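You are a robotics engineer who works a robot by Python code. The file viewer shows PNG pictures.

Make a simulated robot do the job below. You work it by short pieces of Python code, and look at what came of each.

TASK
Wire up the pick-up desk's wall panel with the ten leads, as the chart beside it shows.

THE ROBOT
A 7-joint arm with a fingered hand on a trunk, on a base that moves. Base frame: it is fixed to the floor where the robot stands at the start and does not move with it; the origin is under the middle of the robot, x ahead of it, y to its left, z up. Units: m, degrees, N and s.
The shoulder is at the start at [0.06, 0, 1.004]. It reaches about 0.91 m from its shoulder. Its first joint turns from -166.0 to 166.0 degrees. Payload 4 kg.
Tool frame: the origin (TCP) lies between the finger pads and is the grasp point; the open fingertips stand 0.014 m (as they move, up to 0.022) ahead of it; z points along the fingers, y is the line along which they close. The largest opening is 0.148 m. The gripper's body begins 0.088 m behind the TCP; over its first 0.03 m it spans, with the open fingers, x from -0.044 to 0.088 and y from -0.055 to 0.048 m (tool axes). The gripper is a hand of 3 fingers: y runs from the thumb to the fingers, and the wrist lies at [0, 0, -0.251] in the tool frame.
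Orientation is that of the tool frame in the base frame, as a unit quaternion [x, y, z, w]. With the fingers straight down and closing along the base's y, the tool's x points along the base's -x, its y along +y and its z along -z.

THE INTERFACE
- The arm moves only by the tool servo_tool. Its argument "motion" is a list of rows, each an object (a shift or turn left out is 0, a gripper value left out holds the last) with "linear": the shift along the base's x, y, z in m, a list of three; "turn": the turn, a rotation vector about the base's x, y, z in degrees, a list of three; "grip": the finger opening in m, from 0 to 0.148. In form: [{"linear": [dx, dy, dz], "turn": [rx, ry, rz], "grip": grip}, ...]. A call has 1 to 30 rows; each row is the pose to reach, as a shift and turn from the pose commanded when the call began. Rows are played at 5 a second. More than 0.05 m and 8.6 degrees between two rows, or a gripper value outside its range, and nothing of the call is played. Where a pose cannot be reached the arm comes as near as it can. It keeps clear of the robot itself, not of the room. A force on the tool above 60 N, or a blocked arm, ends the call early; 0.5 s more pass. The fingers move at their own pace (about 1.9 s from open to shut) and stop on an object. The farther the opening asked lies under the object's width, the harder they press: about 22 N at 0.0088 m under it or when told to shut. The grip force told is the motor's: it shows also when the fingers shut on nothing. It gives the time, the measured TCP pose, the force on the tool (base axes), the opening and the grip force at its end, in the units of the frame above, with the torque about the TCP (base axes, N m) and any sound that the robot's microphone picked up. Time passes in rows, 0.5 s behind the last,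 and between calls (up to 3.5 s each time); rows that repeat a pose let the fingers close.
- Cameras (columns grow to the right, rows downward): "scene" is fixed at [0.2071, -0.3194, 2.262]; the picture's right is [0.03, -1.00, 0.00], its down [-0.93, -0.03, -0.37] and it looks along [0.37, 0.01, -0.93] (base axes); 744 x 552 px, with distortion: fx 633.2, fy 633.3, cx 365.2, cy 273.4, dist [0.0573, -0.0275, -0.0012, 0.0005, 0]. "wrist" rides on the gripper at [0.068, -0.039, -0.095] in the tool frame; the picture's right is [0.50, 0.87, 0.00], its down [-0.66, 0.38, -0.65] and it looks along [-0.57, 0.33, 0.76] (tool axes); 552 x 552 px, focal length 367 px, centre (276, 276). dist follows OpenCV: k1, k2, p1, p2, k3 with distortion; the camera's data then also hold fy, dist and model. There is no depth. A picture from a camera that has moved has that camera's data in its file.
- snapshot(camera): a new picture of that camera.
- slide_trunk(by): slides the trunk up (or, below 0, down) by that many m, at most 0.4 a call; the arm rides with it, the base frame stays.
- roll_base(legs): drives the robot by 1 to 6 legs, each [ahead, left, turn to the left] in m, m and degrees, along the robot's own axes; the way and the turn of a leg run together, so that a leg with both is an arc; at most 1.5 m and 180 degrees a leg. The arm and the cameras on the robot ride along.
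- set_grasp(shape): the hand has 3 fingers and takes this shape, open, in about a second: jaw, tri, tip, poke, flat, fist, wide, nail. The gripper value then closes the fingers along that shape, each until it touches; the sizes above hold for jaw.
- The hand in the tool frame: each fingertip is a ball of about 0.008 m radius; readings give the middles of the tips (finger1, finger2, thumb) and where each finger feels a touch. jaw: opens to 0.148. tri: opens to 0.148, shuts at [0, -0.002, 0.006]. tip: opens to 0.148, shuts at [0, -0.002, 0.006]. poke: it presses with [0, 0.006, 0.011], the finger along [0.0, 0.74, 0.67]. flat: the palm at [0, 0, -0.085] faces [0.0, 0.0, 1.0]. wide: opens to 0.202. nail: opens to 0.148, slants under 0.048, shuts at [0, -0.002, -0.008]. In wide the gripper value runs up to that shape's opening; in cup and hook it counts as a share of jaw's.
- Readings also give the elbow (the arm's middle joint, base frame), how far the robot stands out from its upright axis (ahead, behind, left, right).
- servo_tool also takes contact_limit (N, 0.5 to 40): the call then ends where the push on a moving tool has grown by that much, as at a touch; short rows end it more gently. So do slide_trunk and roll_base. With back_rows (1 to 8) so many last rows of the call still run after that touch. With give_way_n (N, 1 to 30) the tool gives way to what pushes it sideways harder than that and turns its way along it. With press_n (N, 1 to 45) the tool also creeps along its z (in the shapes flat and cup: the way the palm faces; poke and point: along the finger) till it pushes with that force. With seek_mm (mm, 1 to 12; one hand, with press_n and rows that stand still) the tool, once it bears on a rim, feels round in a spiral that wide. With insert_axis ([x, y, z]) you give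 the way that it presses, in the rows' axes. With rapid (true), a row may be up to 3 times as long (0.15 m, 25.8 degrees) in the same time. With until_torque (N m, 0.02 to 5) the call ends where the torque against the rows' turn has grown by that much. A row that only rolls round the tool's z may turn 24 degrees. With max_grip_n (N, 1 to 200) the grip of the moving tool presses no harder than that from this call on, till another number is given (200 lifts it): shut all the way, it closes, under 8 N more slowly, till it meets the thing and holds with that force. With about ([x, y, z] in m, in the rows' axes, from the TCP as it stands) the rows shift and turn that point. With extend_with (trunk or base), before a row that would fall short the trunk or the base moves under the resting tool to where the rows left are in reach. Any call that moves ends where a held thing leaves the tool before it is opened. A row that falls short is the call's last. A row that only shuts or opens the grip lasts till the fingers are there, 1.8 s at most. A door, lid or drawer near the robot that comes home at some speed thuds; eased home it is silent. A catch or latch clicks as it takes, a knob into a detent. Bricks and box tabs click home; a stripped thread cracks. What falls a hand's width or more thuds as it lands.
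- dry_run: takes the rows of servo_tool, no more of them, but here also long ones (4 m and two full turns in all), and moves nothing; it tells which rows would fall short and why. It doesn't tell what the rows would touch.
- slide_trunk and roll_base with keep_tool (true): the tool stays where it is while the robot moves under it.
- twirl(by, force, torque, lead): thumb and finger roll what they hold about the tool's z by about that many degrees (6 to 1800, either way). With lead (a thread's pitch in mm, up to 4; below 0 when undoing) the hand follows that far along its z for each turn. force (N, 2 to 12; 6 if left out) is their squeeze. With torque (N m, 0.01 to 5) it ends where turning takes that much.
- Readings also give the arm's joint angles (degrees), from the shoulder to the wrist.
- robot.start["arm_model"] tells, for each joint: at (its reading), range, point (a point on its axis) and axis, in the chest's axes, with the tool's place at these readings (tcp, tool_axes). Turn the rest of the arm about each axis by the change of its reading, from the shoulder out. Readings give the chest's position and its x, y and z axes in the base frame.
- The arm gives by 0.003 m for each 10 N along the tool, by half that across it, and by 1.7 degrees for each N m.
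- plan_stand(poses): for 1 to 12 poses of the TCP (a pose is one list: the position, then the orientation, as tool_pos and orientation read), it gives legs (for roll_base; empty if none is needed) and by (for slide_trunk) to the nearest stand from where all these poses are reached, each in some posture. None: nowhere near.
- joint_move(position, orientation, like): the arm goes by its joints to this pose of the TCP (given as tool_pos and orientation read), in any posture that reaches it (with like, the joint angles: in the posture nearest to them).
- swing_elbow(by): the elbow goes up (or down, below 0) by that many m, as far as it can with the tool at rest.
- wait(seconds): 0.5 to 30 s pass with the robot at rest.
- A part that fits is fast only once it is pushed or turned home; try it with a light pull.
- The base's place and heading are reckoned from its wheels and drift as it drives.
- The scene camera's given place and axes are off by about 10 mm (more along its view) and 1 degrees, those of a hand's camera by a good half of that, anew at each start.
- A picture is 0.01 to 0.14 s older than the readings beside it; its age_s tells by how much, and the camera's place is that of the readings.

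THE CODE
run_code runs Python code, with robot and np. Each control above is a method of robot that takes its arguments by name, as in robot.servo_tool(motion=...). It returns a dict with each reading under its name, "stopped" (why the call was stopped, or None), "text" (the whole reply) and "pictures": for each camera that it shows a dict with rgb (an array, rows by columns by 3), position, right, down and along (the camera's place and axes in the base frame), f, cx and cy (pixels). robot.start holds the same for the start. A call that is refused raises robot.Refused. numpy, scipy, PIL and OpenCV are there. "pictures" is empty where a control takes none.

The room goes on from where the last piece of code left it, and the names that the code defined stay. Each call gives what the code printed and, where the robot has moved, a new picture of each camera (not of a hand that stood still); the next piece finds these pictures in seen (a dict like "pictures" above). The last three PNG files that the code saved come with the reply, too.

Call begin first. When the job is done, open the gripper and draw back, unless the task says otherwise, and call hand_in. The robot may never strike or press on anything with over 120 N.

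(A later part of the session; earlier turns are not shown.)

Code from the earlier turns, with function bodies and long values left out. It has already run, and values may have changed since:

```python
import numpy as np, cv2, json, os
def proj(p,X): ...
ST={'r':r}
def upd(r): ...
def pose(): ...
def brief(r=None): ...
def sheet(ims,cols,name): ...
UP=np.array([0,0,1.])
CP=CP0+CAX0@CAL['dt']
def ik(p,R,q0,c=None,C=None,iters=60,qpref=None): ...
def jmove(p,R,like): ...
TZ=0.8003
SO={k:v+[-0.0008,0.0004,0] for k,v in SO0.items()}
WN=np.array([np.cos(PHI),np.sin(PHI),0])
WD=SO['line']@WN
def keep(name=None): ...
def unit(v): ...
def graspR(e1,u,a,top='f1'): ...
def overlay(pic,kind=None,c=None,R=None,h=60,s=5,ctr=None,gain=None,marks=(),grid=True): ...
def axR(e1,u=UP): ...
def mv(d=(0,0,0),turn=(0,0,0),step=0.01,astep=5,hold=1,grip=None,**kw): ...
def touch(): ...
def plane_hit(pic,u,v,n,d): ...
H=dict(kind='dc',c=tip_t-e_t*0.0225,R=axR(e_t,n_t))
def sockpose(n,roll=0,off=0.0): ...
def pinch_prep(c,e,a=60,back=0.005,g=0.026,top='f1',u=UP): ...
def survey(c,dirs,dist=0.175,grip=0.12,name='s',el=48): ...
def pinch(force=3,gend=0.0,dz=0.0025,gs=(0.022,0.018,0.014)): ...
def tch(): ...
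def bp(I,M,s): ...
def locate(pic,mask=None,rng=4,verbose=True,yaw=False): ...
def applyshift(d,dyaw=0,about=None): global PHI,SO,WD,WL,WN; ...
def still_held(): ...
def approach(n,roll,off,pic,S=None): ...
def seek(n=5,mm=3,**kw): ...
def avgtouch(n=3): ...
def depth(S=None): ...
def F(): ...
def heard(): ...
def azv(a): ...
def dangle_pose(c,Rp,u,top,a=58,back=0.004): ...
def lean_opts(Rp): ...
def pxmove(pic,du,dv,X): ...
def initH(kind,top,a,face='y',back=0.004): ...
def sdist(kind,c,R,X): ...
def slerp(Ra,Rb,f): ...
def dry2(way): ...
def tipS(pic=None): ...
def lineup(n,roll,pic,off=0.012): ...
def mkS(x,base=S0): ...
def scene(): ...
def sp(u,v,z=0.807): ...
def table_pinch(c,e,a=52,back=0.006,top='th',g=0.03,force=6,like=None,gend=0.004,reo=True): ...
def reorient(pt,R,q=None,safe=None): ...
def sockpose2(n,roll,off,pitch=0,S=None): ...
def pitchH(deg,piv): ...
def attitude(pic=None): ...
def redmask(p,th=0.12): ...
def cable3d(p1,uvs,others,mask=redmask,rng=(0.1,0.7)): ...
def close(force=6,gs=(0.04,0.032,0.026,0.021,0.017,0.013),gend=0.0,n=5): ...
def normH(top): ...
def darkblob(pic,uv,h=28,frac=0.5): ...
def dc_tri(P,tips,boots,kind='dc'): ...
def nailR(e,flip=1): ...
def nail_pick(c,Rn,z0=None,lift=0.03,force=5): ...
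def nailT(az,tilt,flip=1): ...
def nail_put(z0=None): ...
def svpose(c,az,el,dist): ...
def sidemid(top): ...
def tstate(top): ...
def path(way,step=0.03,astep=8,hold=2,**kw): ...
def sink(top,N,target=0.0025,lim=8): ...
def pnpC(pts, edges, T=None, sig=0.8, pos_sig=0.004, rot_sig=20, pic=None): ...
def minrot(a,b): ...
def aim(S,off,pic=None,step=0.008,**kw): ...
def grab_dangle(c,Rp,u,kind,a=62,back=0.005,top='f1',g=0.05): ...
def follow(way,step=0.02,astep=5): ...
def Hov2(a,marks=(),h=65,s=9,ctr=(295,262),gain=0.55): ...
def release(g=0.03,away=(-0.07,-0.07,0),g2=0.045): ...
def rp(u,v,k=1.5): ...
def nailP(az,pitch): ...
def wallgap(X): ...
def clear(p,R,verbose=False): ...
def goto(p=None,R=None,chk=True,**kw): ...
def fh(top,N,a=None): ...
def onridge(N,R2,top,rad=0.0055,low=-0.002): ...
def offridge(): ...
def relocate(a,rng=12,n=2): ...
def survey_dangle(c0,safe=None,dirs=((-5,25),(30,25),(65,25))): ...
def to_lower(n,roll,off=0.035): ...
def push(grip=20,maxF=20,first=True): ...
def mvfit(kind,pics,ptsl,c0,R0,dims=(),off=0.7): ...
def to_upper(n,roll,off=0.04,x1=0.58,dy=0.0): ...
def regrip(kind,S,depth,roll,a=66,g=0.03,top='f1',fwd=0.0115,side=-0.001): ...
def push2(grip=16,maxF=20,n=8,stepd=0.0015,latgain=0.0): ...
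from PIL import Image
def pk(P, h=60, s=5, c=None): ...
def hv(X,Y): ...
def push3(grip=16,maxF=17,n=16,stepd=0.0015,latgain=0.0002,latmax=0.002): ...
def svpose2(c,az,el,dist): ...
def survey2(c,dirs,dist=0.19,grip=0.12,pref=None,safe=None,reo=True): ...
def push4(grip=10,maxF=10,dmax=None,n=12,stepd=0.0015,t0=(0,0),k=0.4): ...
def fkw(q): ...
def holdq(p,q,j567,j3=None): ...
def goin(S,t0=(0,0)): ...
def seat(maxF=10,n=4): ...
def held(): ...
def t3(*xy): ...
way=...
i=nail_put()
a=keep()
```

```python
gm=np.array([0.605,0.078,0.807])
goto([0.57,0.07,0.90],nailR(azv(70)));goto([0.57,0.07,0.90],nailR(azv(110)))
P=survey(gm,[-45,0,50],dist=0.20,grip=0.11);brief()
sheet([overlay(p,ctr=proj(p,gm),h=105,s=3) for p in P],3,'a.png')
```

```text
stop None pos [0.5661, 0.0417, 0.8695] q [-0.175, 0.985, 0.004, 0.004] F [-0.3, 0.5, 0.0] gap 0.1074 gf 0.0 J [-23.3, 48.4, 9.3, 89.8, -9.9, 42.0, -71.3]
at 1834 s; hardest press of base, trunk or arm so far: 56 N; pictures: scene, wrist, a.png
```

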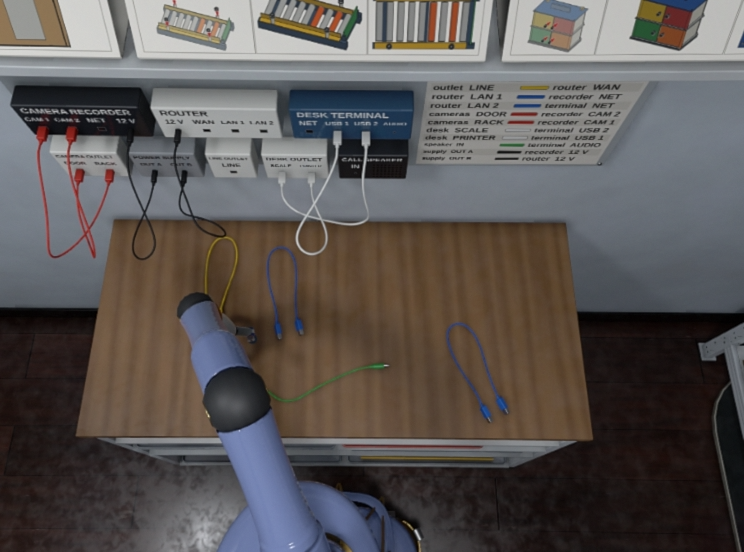

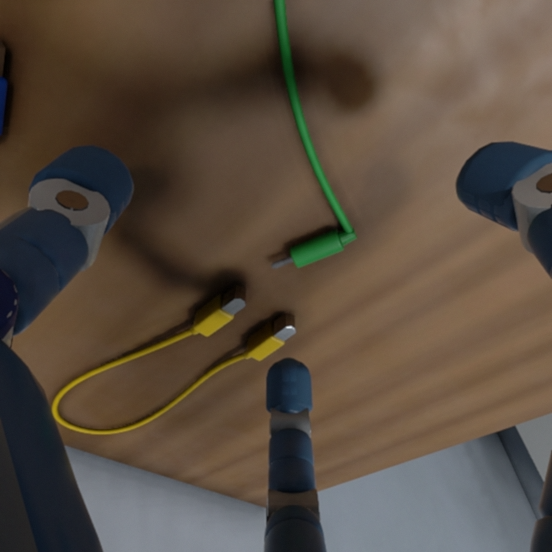

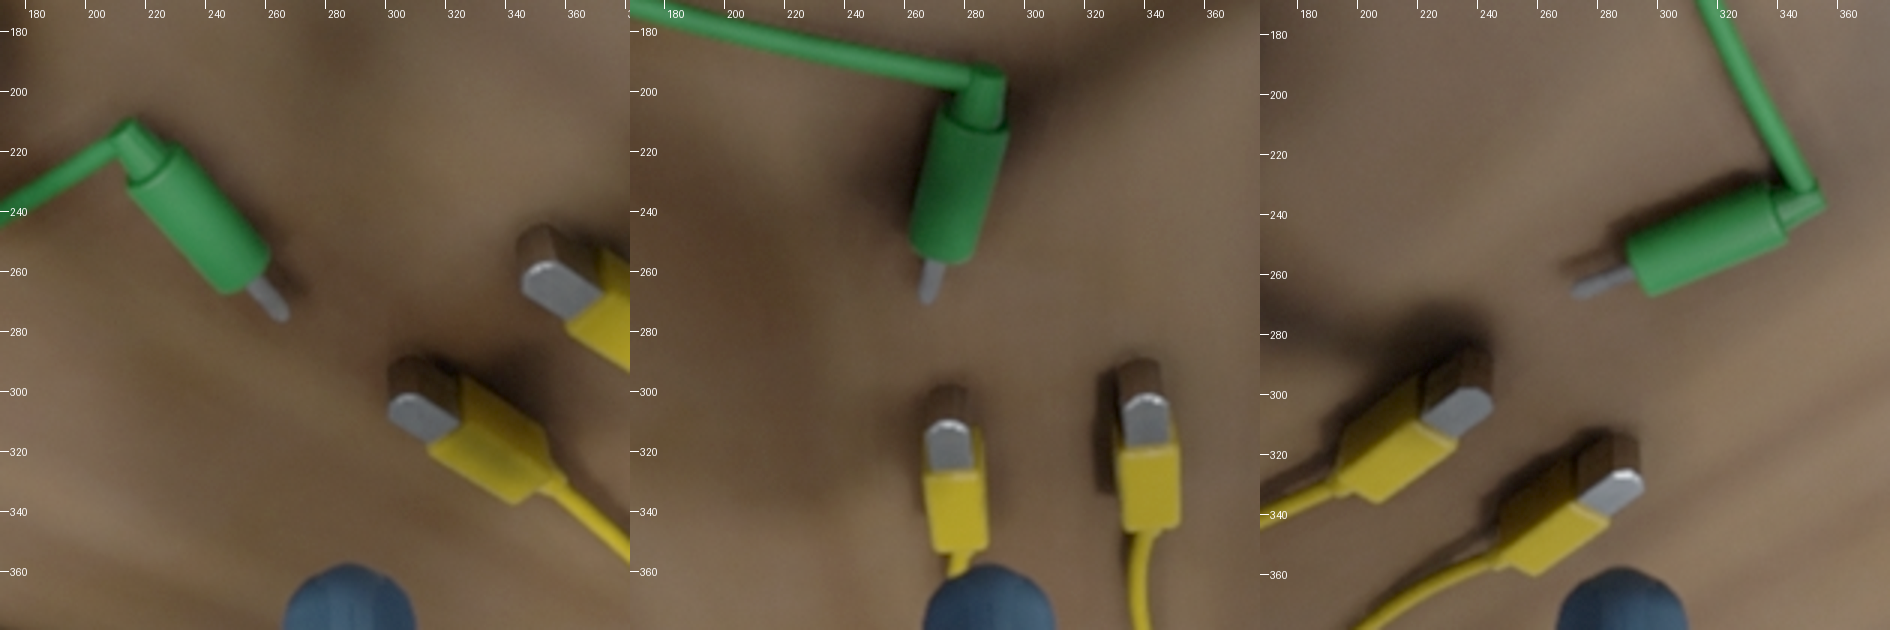

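```python
f=pk(P,h=105,s=3,c=gm)
A_,e1=t3((444,437),(950,475),(1436,435));B_,e2=t3((529,492),(962,551),(1362,491));print(A_,B_,np.round(e1,4),np.round(e2,4))
eB=unit((A_-B_)*[1,1,0]);print('ridge az',np.degrees(np.arctan2(-eB[1],-eB[0])))
c,e=dc_tri(P,[f(0,283,314),f(1,928,296),f(2,1578,291)],[f(0,126,128),f(1,989,76),f(2,1819,197)],'jack');print(c,e)
e=unit(e*[1,1,0]);c[2]=TZ+0.006
R1=graspR(e,UP,50,'f1');R2=graspR(azv(1),UP,62,'f1');N=A_+eB*0.004
q,er,_=ik(c,R1,np.array([-42,64,1,105,44,-54,51.]));print(q,er)
p=c+R1.apply([0,0,-0.01])+[0,0,0.07]
reorient(p,R1,q,safe=[0.56,0.05,0.99])
goto(p,R1,grip=0.028,max_grip_n=200)
pg,R=pinch_prep(c,e,a=50,back=0.006,g=0.028,top='f1');a=keep();brief()
overlay(a,'jack',c,axR(e),h=65,s=8,ctr=(290,262),gain=0.6).save('a.png')
print(dry2([(pose()[0]+[0,0,0.012],R1),(N+[0,0,0.02],R2)]))
```

```text
[0.6403 0.0784 0.8145] [0.6637 0.0805 0.8152] [0.0006 0.0004 0.0006] [0.0004 0.0008 0.0005]
ridge az 5.175428607782765
tip [0.601  0.0743 0.806 ] boot [0.5564 0.0848 0.8058] len 0.0458 err [0.0005 0.0006 0.0004] [0.0007 0.0003 0.0006] az -13.2
[0.5767 0.08   0.8059] [ 0.9735 -0.2288  0.004 ]
[-46.5751  62.0442   5.6411 100.8432  79.1427 -49.3127  36.4532] 2.87318636255725e-05
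J [-43.6, 31.7, 8.2, 116.1, 94.3, -48.1, 16.2] 
stop None pos [0.574, 0.0812, 0.8334] q [0.898, 0.132, 0.391, 0.155] F [-0.6, -0.4, -0.1] gap 0.0288 gf 0.1 J [-46.9, 57.6, 5.6, 103.2, 81.8, -48.7, 33.7]
every row is in reach
at 1842 s; hardest press of base, trunk or arm so far: 56 N; pictures: scene, wrist, a.png
```

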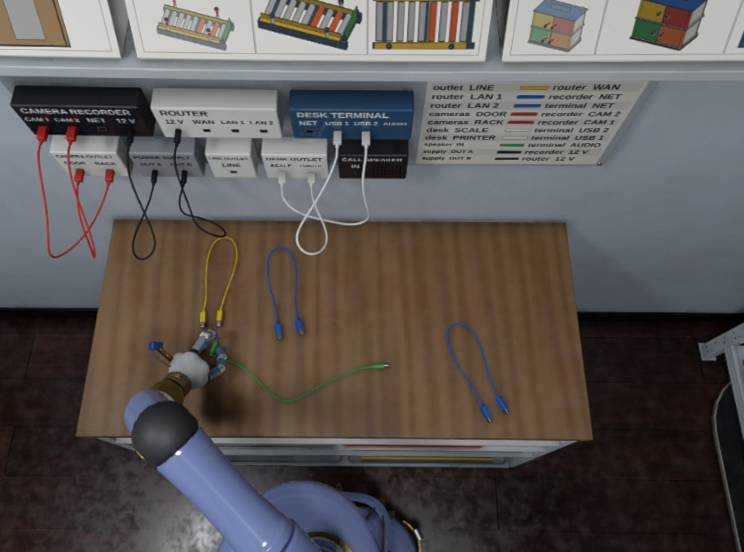

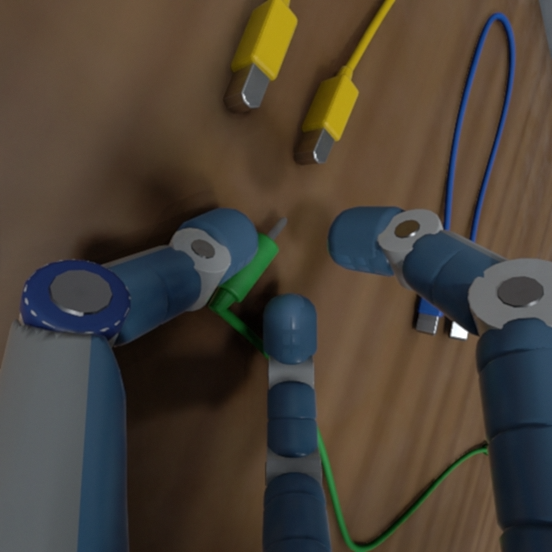

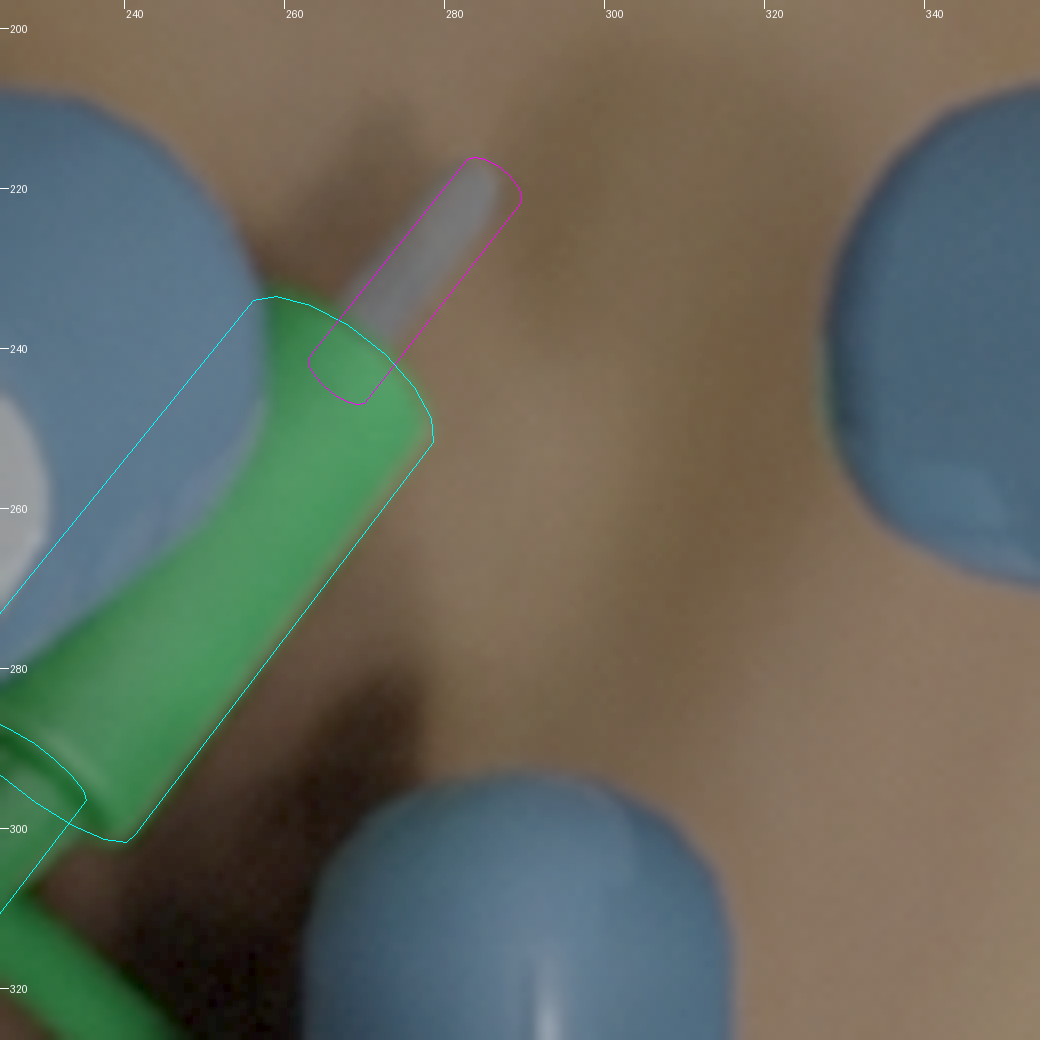

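```python
i1,i2=pinch(3,0.004,dz=0.003,gs=np.linspace(0.024,0.012,4))
ims=onridge(N,R2,'f1',0.0057)
sheet([overlay(x,h=80,s=3,ctr=(290,265),gain=0.6) for x in [i1,i2]+ims],4,'a.png');brief();touch()
```

```text
tips [[0.0186, 0.0115, 0.0045], [-0.0182, 0.0103, 0.0054], [0.0002, -0.0217, 0.0063]] touch [None, None, [-0.0052, -0.0228, 0.0145]] gap 0.0292 gf 0.1 F [0.1, 1.0, 2.0] None stop stopped in row 9: the force on the tool changed by as much as was asked; the commanded pose now lies on the row's line, as far along as the tool got
tips [[0.0077, 0.0049, 0.0042], [-0.0112, 0.0076, 0.004], [0.0003, -0.0138, 0.005]] touch [None, [-0.0091, 0.0014, 0.0059], [-0.0057, -0.0101, 0.0064]] gap 0.014 gf 2.7 F [0.6, 0.7, 0.6] [-0.09, 0.36, 1.64] stop None
None (True, False) 1848.6
corr [ 1.4369 -1.2276 -1.1195]
tips [[0.0077, 0.0049, 0.0042], [-0.01, 0.0067, 0.005], [0.0003, -0.0138, 0.005]] touch [None, [-0.0092, 0.0019, 0.006], [-0.0041, -0.0093, 0.0064]] gap 0.014 gf 3.5 F [0.6, -0.4, 1.8] None stop None
h [1.4 0.6 4.2] [0.3 0.2 0.7] (True, False) 0.0145
h [ 1.5 -0.3  1.9] [-0.2  0.6  0.9] (True, True) 0.0142
h [ 0.9 -0.6  0.1] [-0.8  1.   3.4] (True, True) 0.0143
stop None pos [0.6359, 0.0767, 0.8234] q [0.827, 0.23, 0.495, 0.133] F [-0.3, -0.4, 3.5] gap 0.0143 gf 1.4 J [-45.5, 64.3, -1.4, 103.1, 52.3, -52.5, 49.1]
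tips [[0.0125, 0.0066, 0.006], [-0.0121, 0.0071, 0.0043], [0.0003, -0.0152, 0.0049]] touch [[0.0084, 0.0041, 0.0089], [-0.0064, 0.0009, 0.0067], [-0.0019, -0.0095, 0.0066]] gap 0.0143 gf 1.4 F [-0.3, -0.4, 3.5] [-0.84, 0.94, 3.41] stop None
at 1853 s; hardest press of base, trunk or arm so far: 56 N; pictures: scene, wrist, a.png
```

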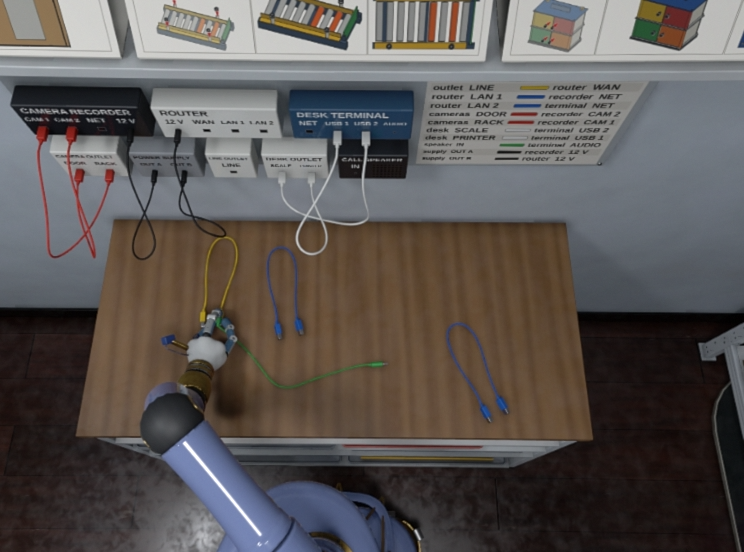

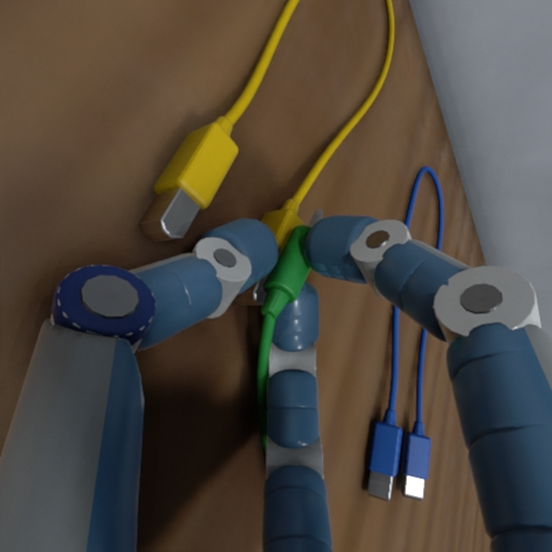

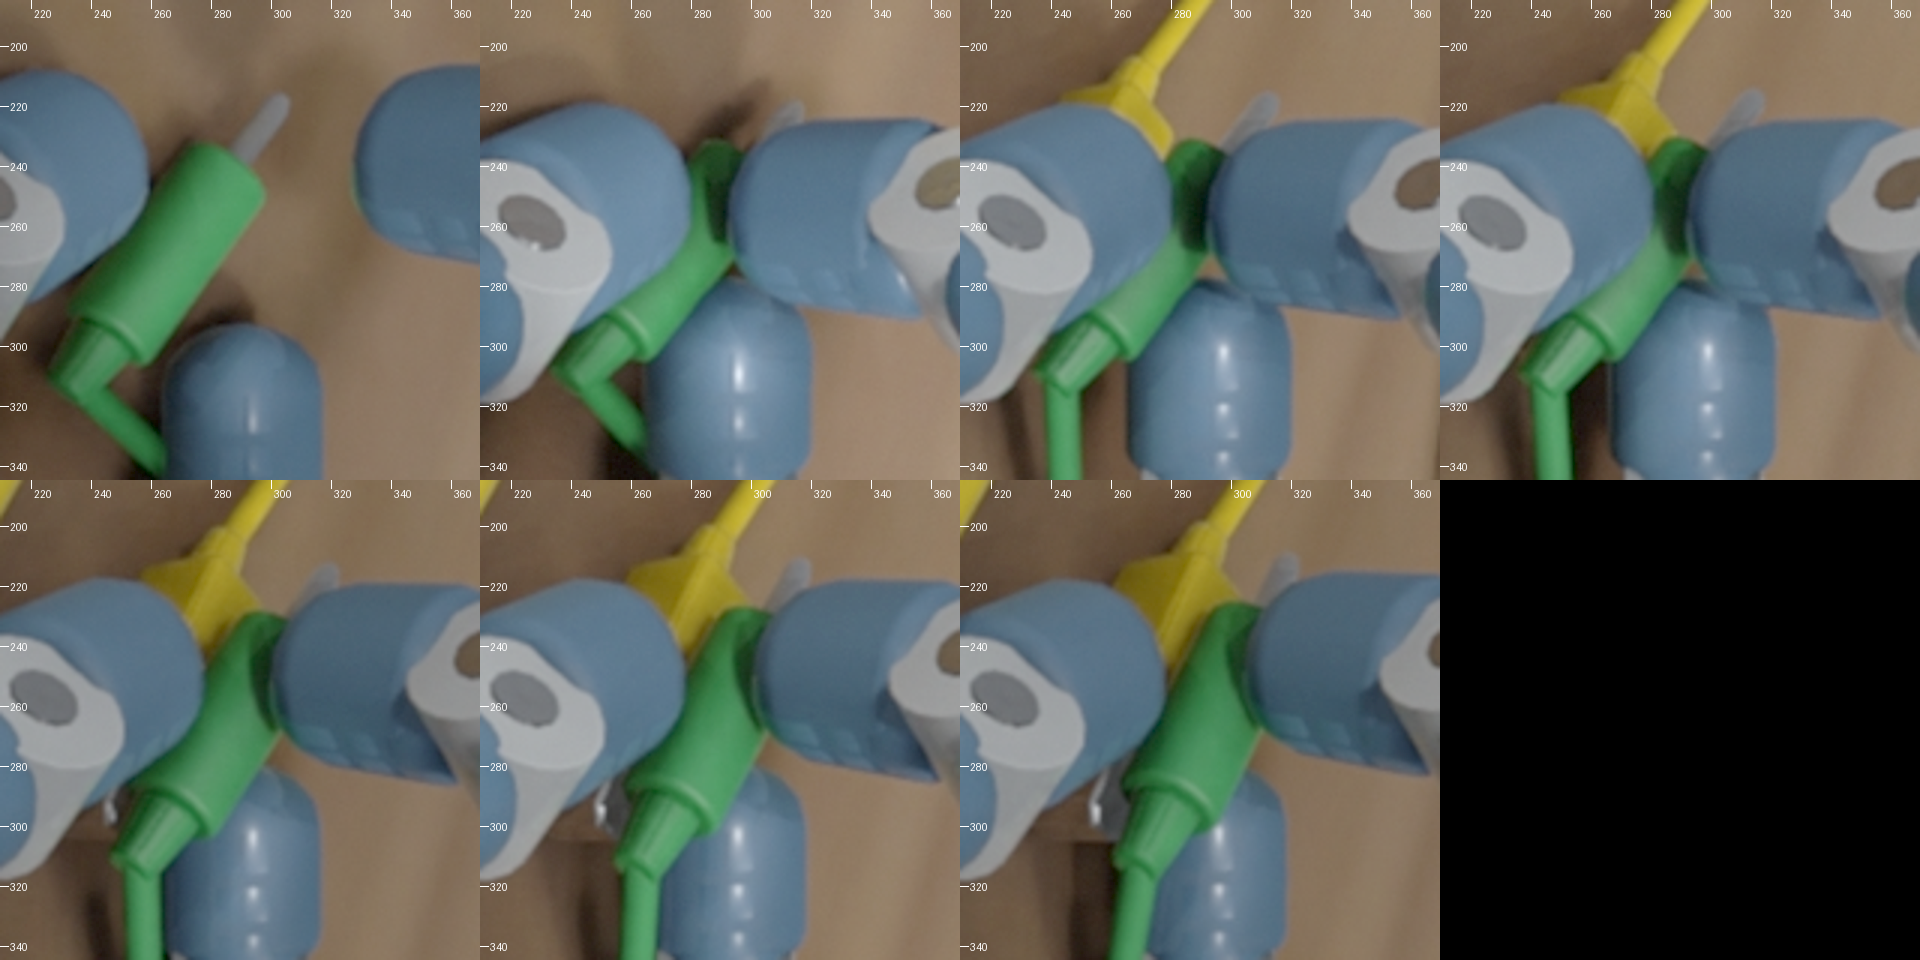

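```python
mv([0,0,0.002],step=0.001,hold=1);touch()
ims=offridge()
initH('jack','f1',66);a=keep();Hov2(a).save('a.png')
```

```text
tips [[0.0116, 0.0055, 0.006], [-0.0121, 0.0071, 0.0043], [0.0003, -0.0152, 0.0049]] touch [[0.0059, 0.0027, 0.0083], [-0.0074, 0.001, 0.0068], [-0.0019, -0.0087, 0.007]] gap 0.0142 gf 0.8 F [-0.5, 0.3, 0.1] None stop None
tips [[0.0085, 0.0055, 0.0053], [-0.0116, 0.0059, 0.0045], [0.0, -0.0131, 0.0056]] touch [[0.0052, 0.0036, 0.0076], [-0.0065, 0.0025, 0.0043], [-0.0013, -0.0077, 0.0043]] gap 0.0123 gf 5.4 F [1.0, 0.0, -0.2] None stop None
tips [[0.0085, 0.0055, 0.0053], [-0.0116, 0.0059, 0.0045], [0.0, -0.0131, 0.0056]] touch [[0.0049, 0.0027, 0.0073], [-0.0061, 0.0015, 0.0038], [-0.0018, -0.0083, 0.0037]] gap 0.0123 gf 5.7 F [0.7, -0.1, -0.5] [-0.07, -0.21, -0.03] stop None
at 1857 s; hardest press of base, trunk or arm so far: 56 N; pictures: scene, wrist, a.png
```

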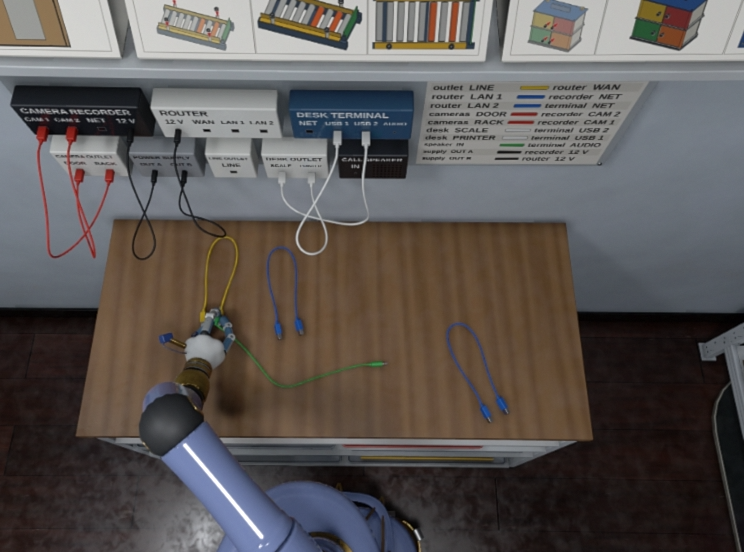

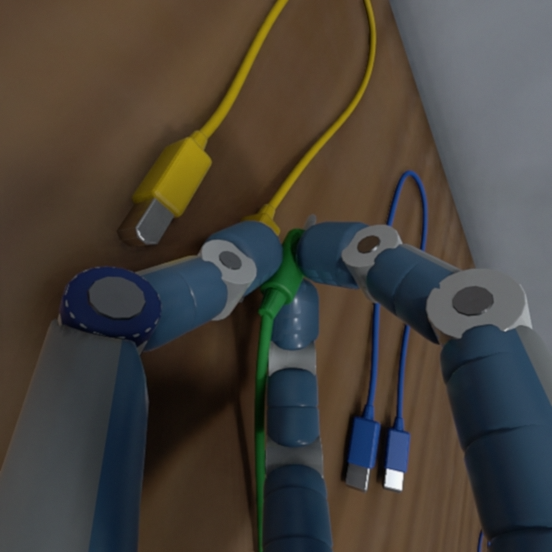

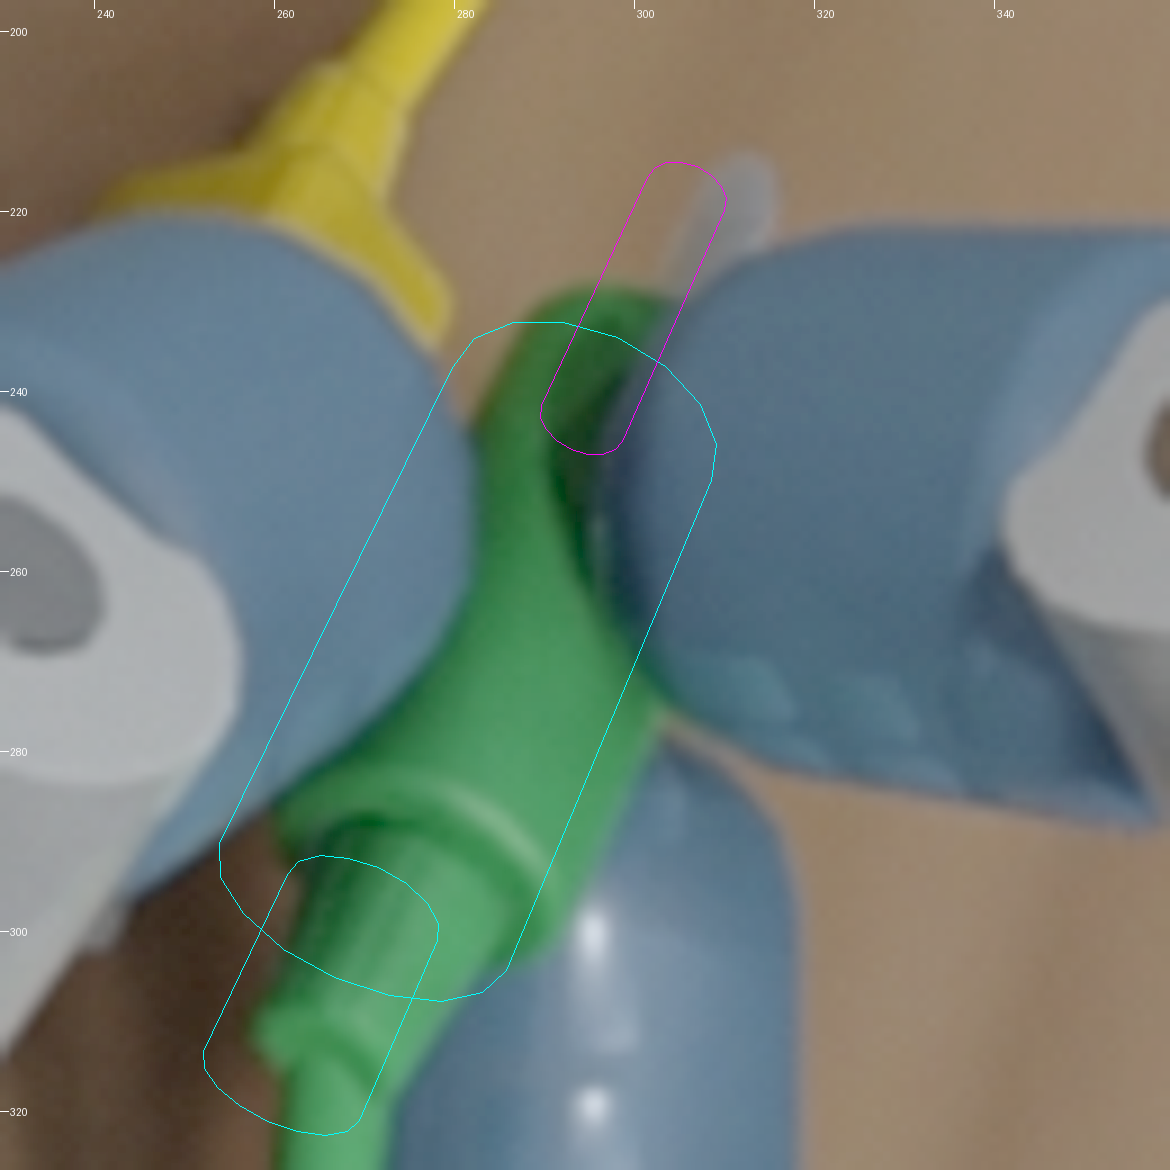

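```python
def simway(way,q=None,n=8):
    q=np.array(ST['r']['joint angles']) if q is None else q;pa,Ra=pose()
    for p,R in way:
        m6=999
        for t in np.linspace(1/n,1,n):
            q,er,_=ik(pa+(p-pa)*t,slerp(Ra,R,t),q);m6=min(m6,abs(q[5]))
        print(p.round(3),q.round(0),'err',round(er,4),'min|J6|',round(m6),'clear',round(clear(p,R),3));pa,Ra=p,R
p0,R0=pose()
for roll in (150,180):
    pS,RS=sockpose('audio',roll,0.035)
    way=[(np.array([0.60,0.04,0.90]),R0),(np.array([0.58,-0.12,1.02]),slerp(R0,RS,0.3)),(np.array([0.60,-0.33,1.18]),slerp(R0,RS,0.7)),(np.array([0.70,-0.36,1.31]),RS),(pS,RS),(pS+WN*0.05,RS)]
    simway(way);print(dry2(way))
```

```text
[0.6  0.04 0.9 ] [-46.  49.  -1. 120.  51. -54.  51.] err 0.0 min|J6| 52 clear 0.106
[ 0.58 -0.12  1.02] [-20.  20.  -5. 145.   6. -52.  80.] err 0.0418 min|J6| 52 clear 0.222
[ 0.6  -0.33  1.18] [ 16.   5. -22. 131. -79. -55. 152.] err 0.0002 min|J6| 44 clear 0.328
[ 0.7  -0.36  1.31] [ 37.  14.   2. 100. -89. -57. 170.] err 0.0909 min|J6| 56 clear 0.235
[ 0.826 -0.312  1.283] [ 32.  31.  12.  81. -90. -42. 170.] err 0.102 min|J6| 42 clear 0.105
[ 0.876 -0.308  1.283] [ 21.  38.   1.  67. -90. -43. 170.] err 0.1356 min|J6| 42 clear 0.055
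would fall short: row 6, 7, 8, 9, 10, 11 (row 6: joint 4 at its end (1 is at the shoulder); short by 0.026 m and 2.0 degrees; another posture of the arm reaches the last pose; with extend_with the robot looks for a place from which the rows are in reach)
[0.6  0.04 0.9 ] [-46.  49.  -1. 120.  51. -54.  51.] err 0.0 min|J6| 52 clear 0.106
[ 0.58 -0.12  1.02] [-14.  21.  -3. 145.  -2. -55.  91.] err 0.0474 min|J6| 54 clear 0.22
[ 0.6  -0.33  1.18] [ 24.  11. -18. 130. -77. -68. 166.] err 0.0001 min|J6| 52 clear 0.329
[ 0.7  -0.36  1.31] [ 84.  31.  63. 104. -90. -44. 170.] err 0.1342 min|J6| 44 clear 0.262
[ 0.826 -0.313  1.28 ] [ 58.  45.  55.  85. -90. -32. 170.] err 0.12 min|J6| 32 clear 0.105
[ 0.876 -0.309  1.28 ] [ 44.  47.  40.  71. -90. -35. 170.] err 0.1553 min|J6| 32 clear 0.055
would fall short: row 6, 7, 8, 9, 10, 11 (row 6: joint 4 at its end (1 is at the shoulder); short by 0.034 m and 4.0 degrees; another posture of the arm reaches the last pose; with extend_with the robot looks for a place from which the rows are in reach)
at 1857 s; hardest press of base, trunk or arm so far: 56 N; pictures: scene, wrist
```

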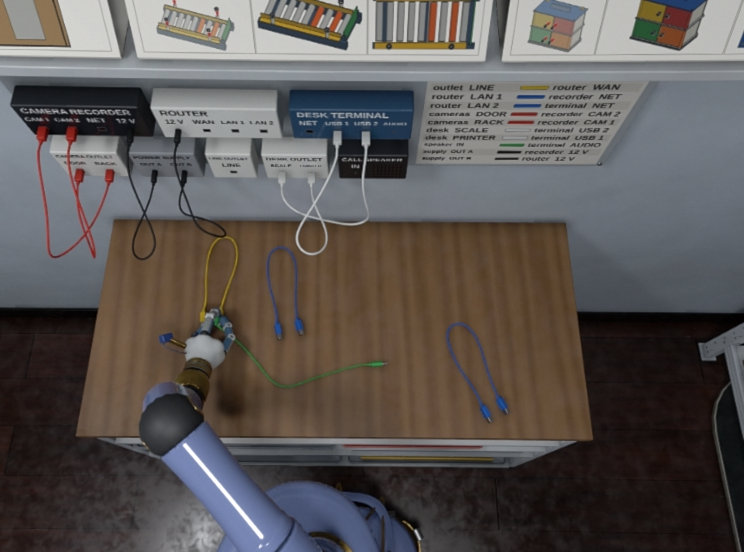

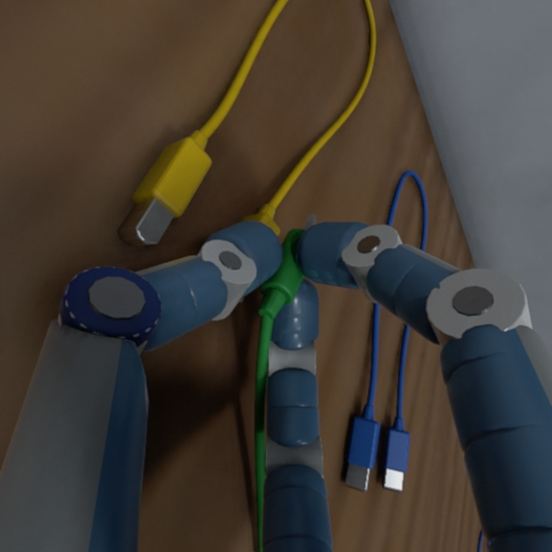

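```python
q=np.array(ST['r']['joint angles']);Q=[]
for p,j in (((0.615,0.06,0.88),(50,-45,50)),((0.59,0.0,0.94),(50,-20,50)),((0.58,-0.10,0.99),(60,4,45)),((0.58,-0.22,1.05),(85,25,25)),((0.60,-0.33,1.13),(105,50,10))):
    q=holdq(np.array(p),q,j);x,R,P_=fkw(q);Q.append(q.copy());print(q.round(0),x.round(3),'wrist',P_[5].round(2),'cam',(x+R.apply(CP)).round(2),'e',(R*H['R']).apply([1,0,0]).round(2),'y',(R*H['R']).apply([0,1,0]).round(2))
pS,RS=sockpose('audio',160,0.035)
way=[(np.array([0.66,-0.38,1.25]),slerp(R,RS,0.7)),(np.array([0.74,-0.35,1.30]),RS),(pS,RS),(pS+WN*0.05,RS)]
pa,Ra=x,R
for p,R in way:
    for t in np.linspace(0.1,1,10): q,er,_=ik(pa+(p-pa)*t,slerp(Ra,R,t),q)
    print(q.round(0),er);pa,Ra=p,R
```

```text
[-44.  50.  -1. 115.  50. -45.  50.] [0.615 0.06  0.88 ] wrist [0.41 0.05 1.02] cam [0.56 0.13 0.96] e [ 0.98  0.04 -0.17] y [ 0.17 -0.03  0.98]
[-33.  30.  -1. 125.  50. -20.  50.] [ 0.59 -0.    0.94] wrist [ 0.43 -0.03  1.13] cam [0.57 0.05 1.04] e [ 0.9   0.01 -0.44] y [ 0.44 -0.22  0.87]
[-14.  17.  -1. 129.  60.   4.  45.] [ 0.58 -0.1   0.99] wrist [ 0.45 -0.15  1.2 ] cam [ 0.59 -0.08  1.11] e [ 0.77 -0.04 -0.63] y [ 0.51 -0.56  0.66]
[ 12.   8.  -1. 134.  85.  25.  25.] [ 0.58 -0.22  1.05] wrist [ 0.43 -0.3   1.23] cam [ 0.59 -0.24  1.17] e [ 0.78 -0.06 -0.62] y [ 0.26 -0.87  0.41]
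[ 35.   9.  -1. 134. 105.  50.  10.] [ 0.6  -0.33  1.13] wrist [ 0.38 -0.41  1.23] cam [ 0.56 -0.38  1.23] e [ 0.93 -0.1  -0.36] y [-0.05 -0.99  0.15]
[ 38.  14.  -3. 111.  95.  62.  15.] 3.549581137982802e-05
[33. 21.  1. 94. 96. 58. 17.] 3.001238342431841e-05
[26. 32.  3. 80. 97. 49. 19.] 5.061092960032698e-05
[23. 41.  2. 65. 93. 46. 27.] 9.188868415640613e-05
at 1857 s; hardest press of base, trunk or arm so far: 56 N; pictures: none, as the robot has not moved
```

```python
def runQ(Q):
    for q in Q:
        x,R,P_=fkw(q)
        try: r=jmove(x,R,q)
        except robot.Refused as ex: print('refused',ex);return False
        print(r['joint angles'],r['stopped'],[np.round(t*1000,1).tolist() for t in tch()],F())
        if np.abs(np.array(r['joint angles'])-q).max()>50 or len(tch())<2: return False
    return True
mv([-0.005,0,0.02],step=0.008)
if runQ(Q):
    t=dry2(way);print(t)
    if 'every row' in t: follow(way[:3]);brief()
a=keep();Hov2(a,marks=[SO['audio']]).save('a.png')
```

```text
[-42.5, 50.4, 0.1, 115.0, 49.9, -45.8, 49.3] None [[5.6, 3.2, 7.5], [-6.3, 2.4, 3.7], [-0.8, -7.1, 3.6]] [0.2 0.4 0.6]
[-32.2, 30.3, -0.3, 125.0, 51.4, -20.4, 48.6] None [[3.9, 3.4, 7.1], [-5.6, 1.8, 4.8], [-0.9, -7.5, 5.6]] [ 0.5 -1.  -0.7]
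[-12.0, 16.9, 0.5, 129.0, 53.5, 3.9, 51.2] None [[4.0, 2.7, 5.8], [-6.4, 2.2, 4.3], [-1.3, -6.9, 4.4]] [-0.9  0.3 -0.9]
[14.8, 8.1, 1.2, 133.8, 84.8, 24.4, 25.1] None [[4.2, 1.8, 5.8], [-5.8, 3.1, 5.2], [-0.9, -6.5, 5.6]] [-0.9 -0.7 -0.6]
[33.1, 9.1, -3.4, 133.3, 104.0, 50.5, 11.0] None [[3.6, 1.8, 5.4], [-5.4, 3.0, 5.0], [-1.3, -6.9, 5.5]] [-0.6 -0.3 -0.9]
every row is in reach
[[4.3, 1.3, 6.0], [-6.8, 2.9, 4.5], [-1.0, -6.4, 5.2]] 5.5 0.0106 [-0.3  0.  -0.4]
[[4.5, 1.6, 7.0], [-5.8, 3.7, 5.2], [-0.9, -6.8, 4.5]] 5.2 0.0106 [ 0.1  0.5 -0.6]
[[4.1, 2.3, 6.9], [-5.7, 3.1, 4.9], [-0.7, -8.5, 4.9]] 5.4 0.011 [-0.8 -1.  -0.5]
stop None pos [0.8281, -0.312, 1.2802] q [0.748, -0.094, 0.54, -0.374] F [-0.7, -1.1, -0.5] gap 0.011 gf 5.4 J [24.7, 32.0, 1.1, 80.2, 98.4, 49.3, 19.3]
at 1869 s; hardest press of base, trunk or arm so far: 56 N; pictures: scene, wrist, a.png
```

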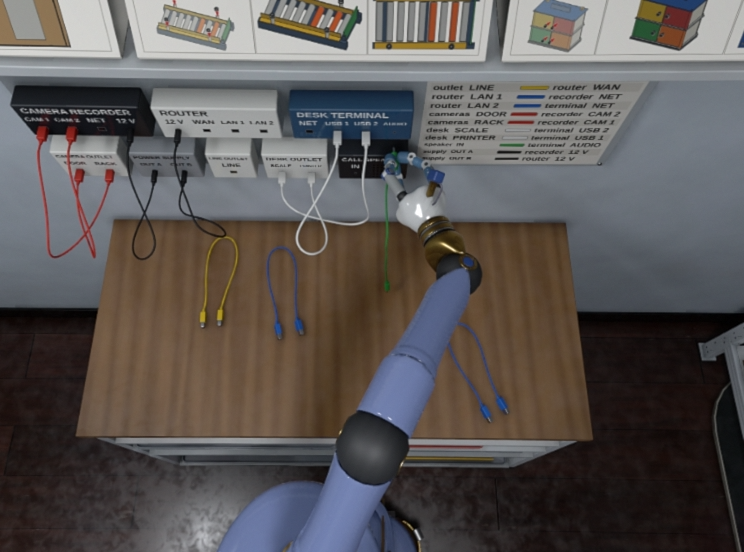

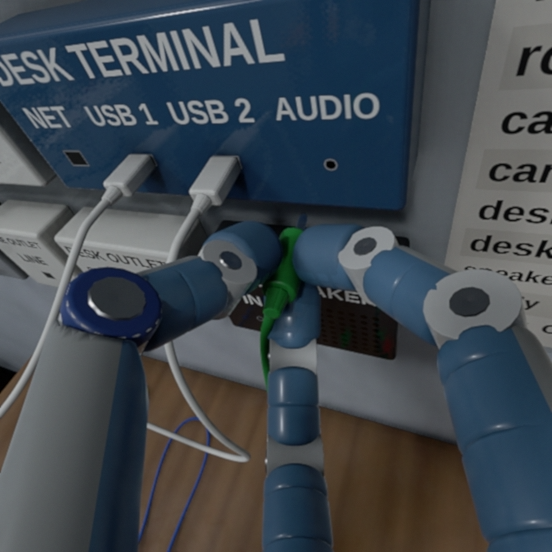

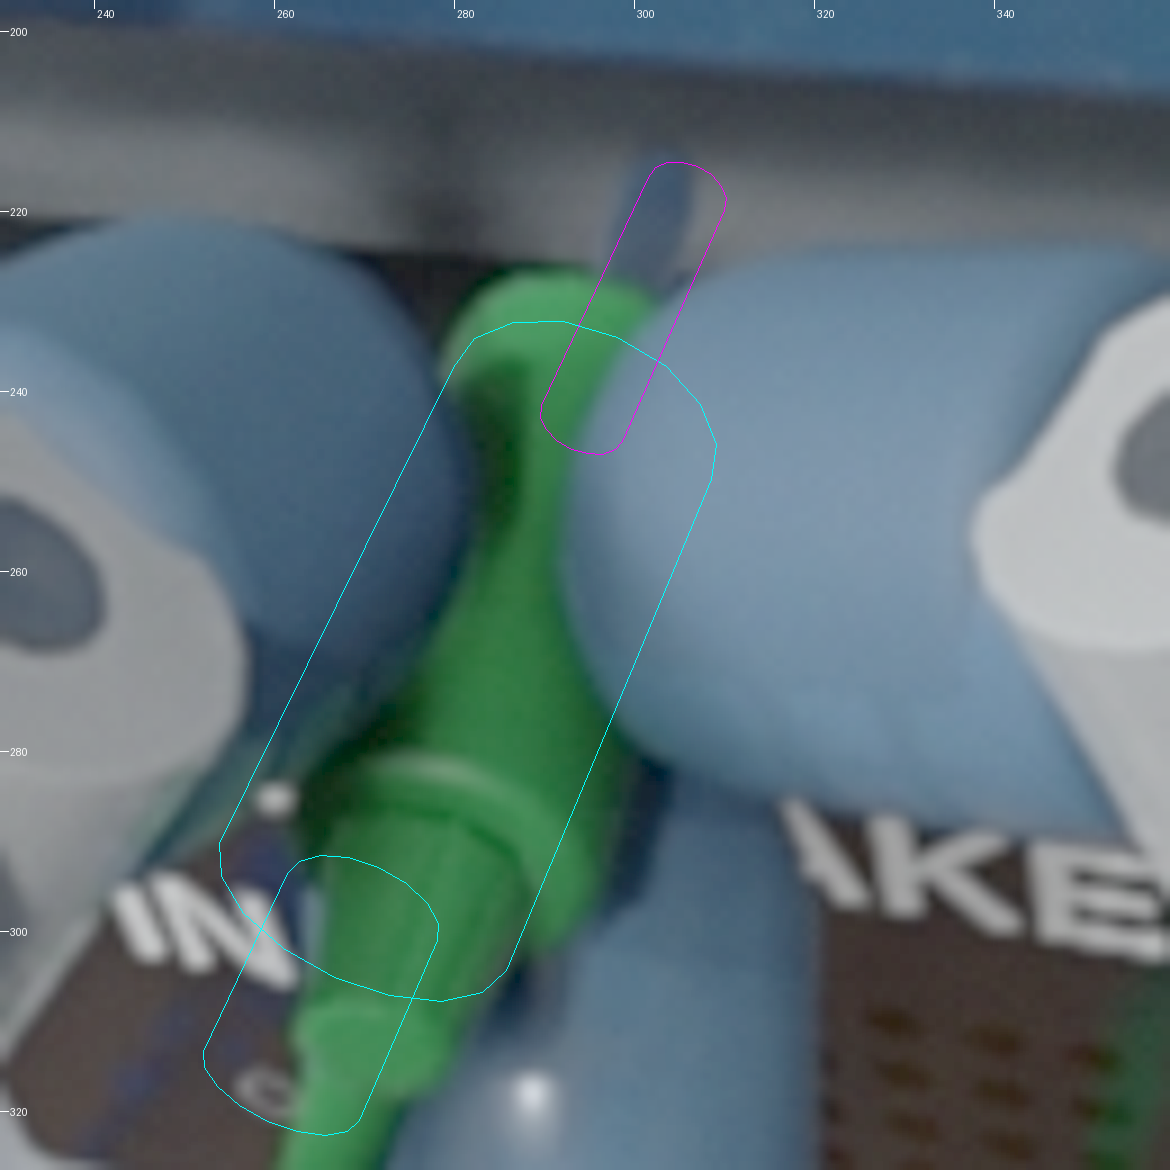

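```python
pnpC({'tipc':hv(662,178),'boot':hv(372,1052)},[('n',hv(607,248)),('n',hv(687,240)),('b',hv(633,790)),('b',hv(604,890)),('R',hv(430,765)),('R',hv(520,800)),('R',hv(335,780)),('F',hv(540,268)),('F',hv(480,295)),('F',hv(620,282))])
relocate(a,8)
S=SO['audio'].copy();print(proj(a,S));ST['S']=S
aim(S,0.008,a);a=keep();Hov2(a,marks=[S]).save('a.png');touch();print(tipS(a))
```

```text
dx [ 2.8  0.4  0.1  2.  -4.8] sd [0.4 0.3 0.6 0.6 0.6] res [ 0.6 -1.   1.1 -0.3 -1.8 -0.3  0.7  0.7  0.5  0.2  0.8  1.5  1.6  0.2 -0.7  0.6  0.7]
c [-0.0001 -0.0013  0.0087] e [0.3022 0.1337 0.9438] angle 19.3 tip [0.0079 0.0022 0.0337] contacts [array([0. , 5.7, 1. ]), array([-4.7, -1.3,  6.5]), array([-4.7, -2.6, -6.1])]
locate n,t,z [ 0.15 -0.51 -0.16  0.05] ncc 0.72 px 18821
locate n,t,z [ 0.15  0.12 -0.09  0.04] ncc 0.72 px 18875
[330.4133 163.8925]
move [23.7  3.6 -0.2] [-0.   0.3 -5. ]
tips [[0.0079, 0.0051, 0.0054], [-0.0097, 0.0059, 0.0054], [0.0, -0.0128, 0.0052]] touch [[0.0036, 0.0026, 0.0056], [-0.0062, 0.0032, 0.0053], [-0.0008, -0.0072, 0.0056]] gap 0.0104 gf 6.2 F [-0.3, 0.6, 0.5] [0.15, -0.25, -0.25] stop None
[-7.9245 -0.6259  0.3447]
at 1874 s; hardest press of base, trunk or arm so far: 56 N; pictures: scene, wrist, a.png
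```

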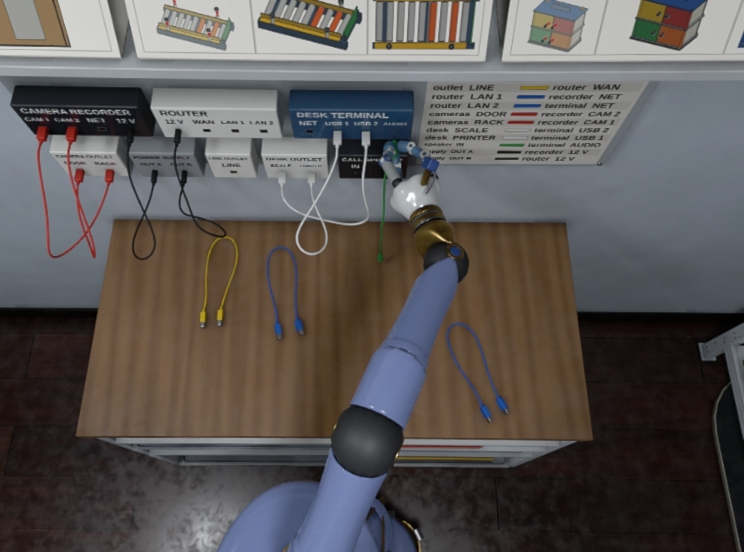

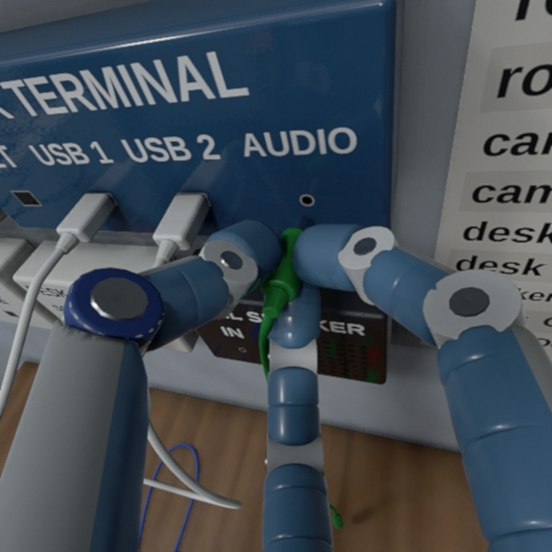

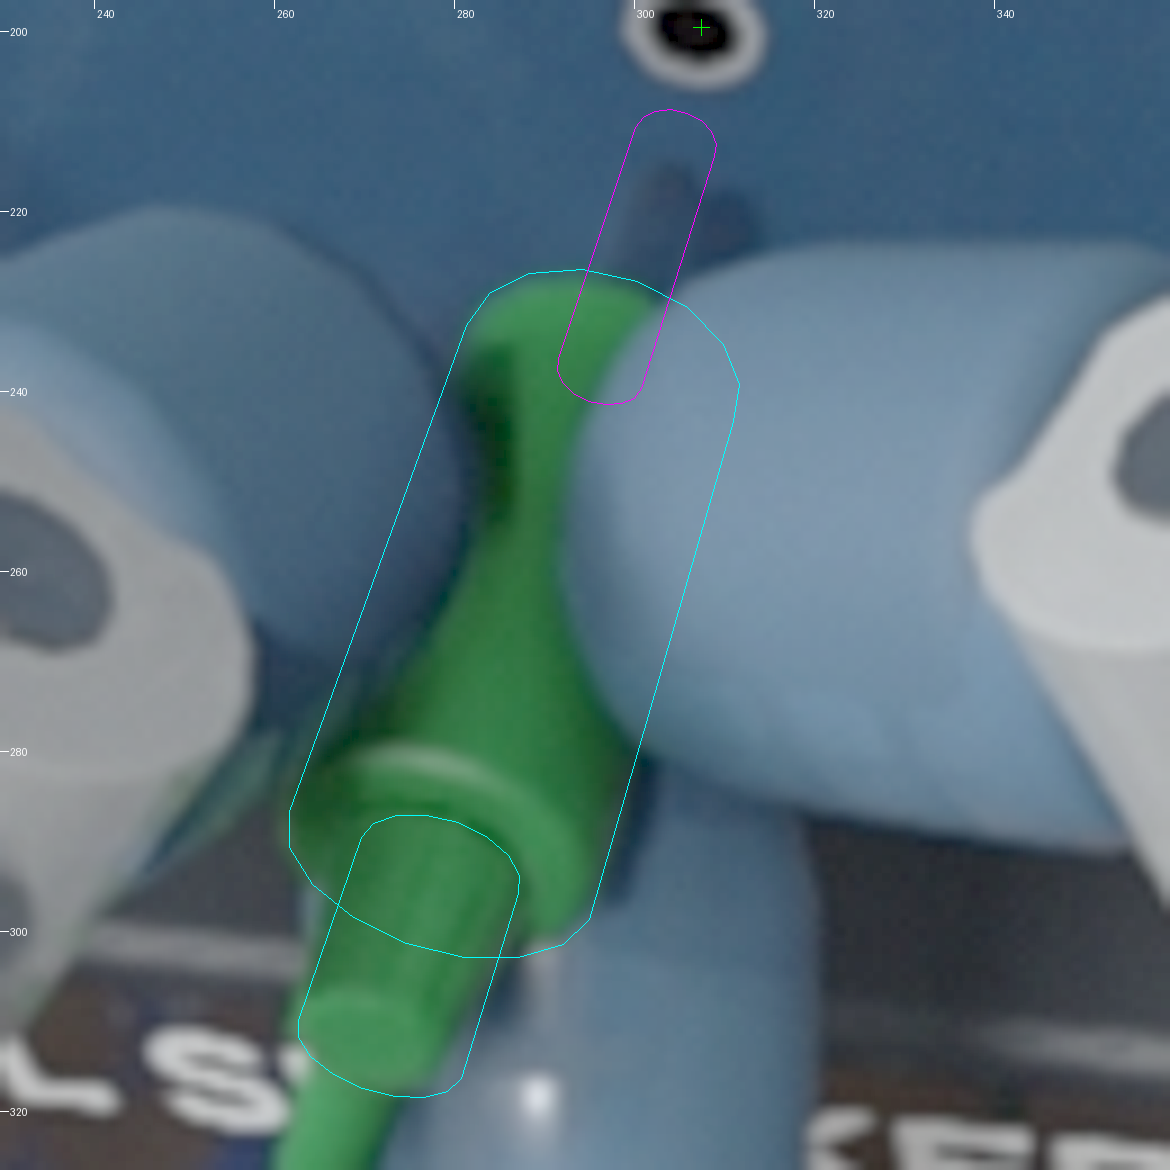

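```python
pnpC({'tipc':hv(668,190),'boot':hv(360,1038)},[('b',hv(628,790)),('b',hv(590,895)),('R',hv(430,762)),('R',hv(520,800)),('R',hv(335,762)),('F',hv(560,280)),('F',hv(497,303)),('F',hv(630,290))])
S=plane_hit(a,*hv(694,32),WN,WD);ST['S']=S
aim(S,0.005,a)
b=goin(S);Hov2(b,marks=[S]).save('a.png')
```

```text
dx [-0.6  0.3  0.7 -1.5  0.1] sd [0.4 0.3 0.5 0.6 0.6] res [ 0.4 -0.6  1.3  0.1  1.   0.3  0.1  0.2  0.2  0.6  0.3  0.5  0.5  0.3 -1. ]
c [-0.0007 -0.001   0.0095] e [0.2909 0.1577 0.9437] angle 19.3 tip [0.007  0.0032 0.0345] contacts [array([-1.8,  6.5,  1. ]), array([-4.9, -1.1,  6.4]), array([-4.6, -1.7, -5.4])]
move [ 2.3  0.7 -0.2] [ 0.2 -1.7  0.7]
[-2.5  1.   1.1]
[-2.4  0.3 -0.1]
touch [ 4.3 -0.2 -0.4] [-0.1 -0.5  1.2] stopped in row 9: the force on
at 1880 s; hardest press of base, trunk or arm so far: 56 N; pictures: scene, wrist, a.png
```

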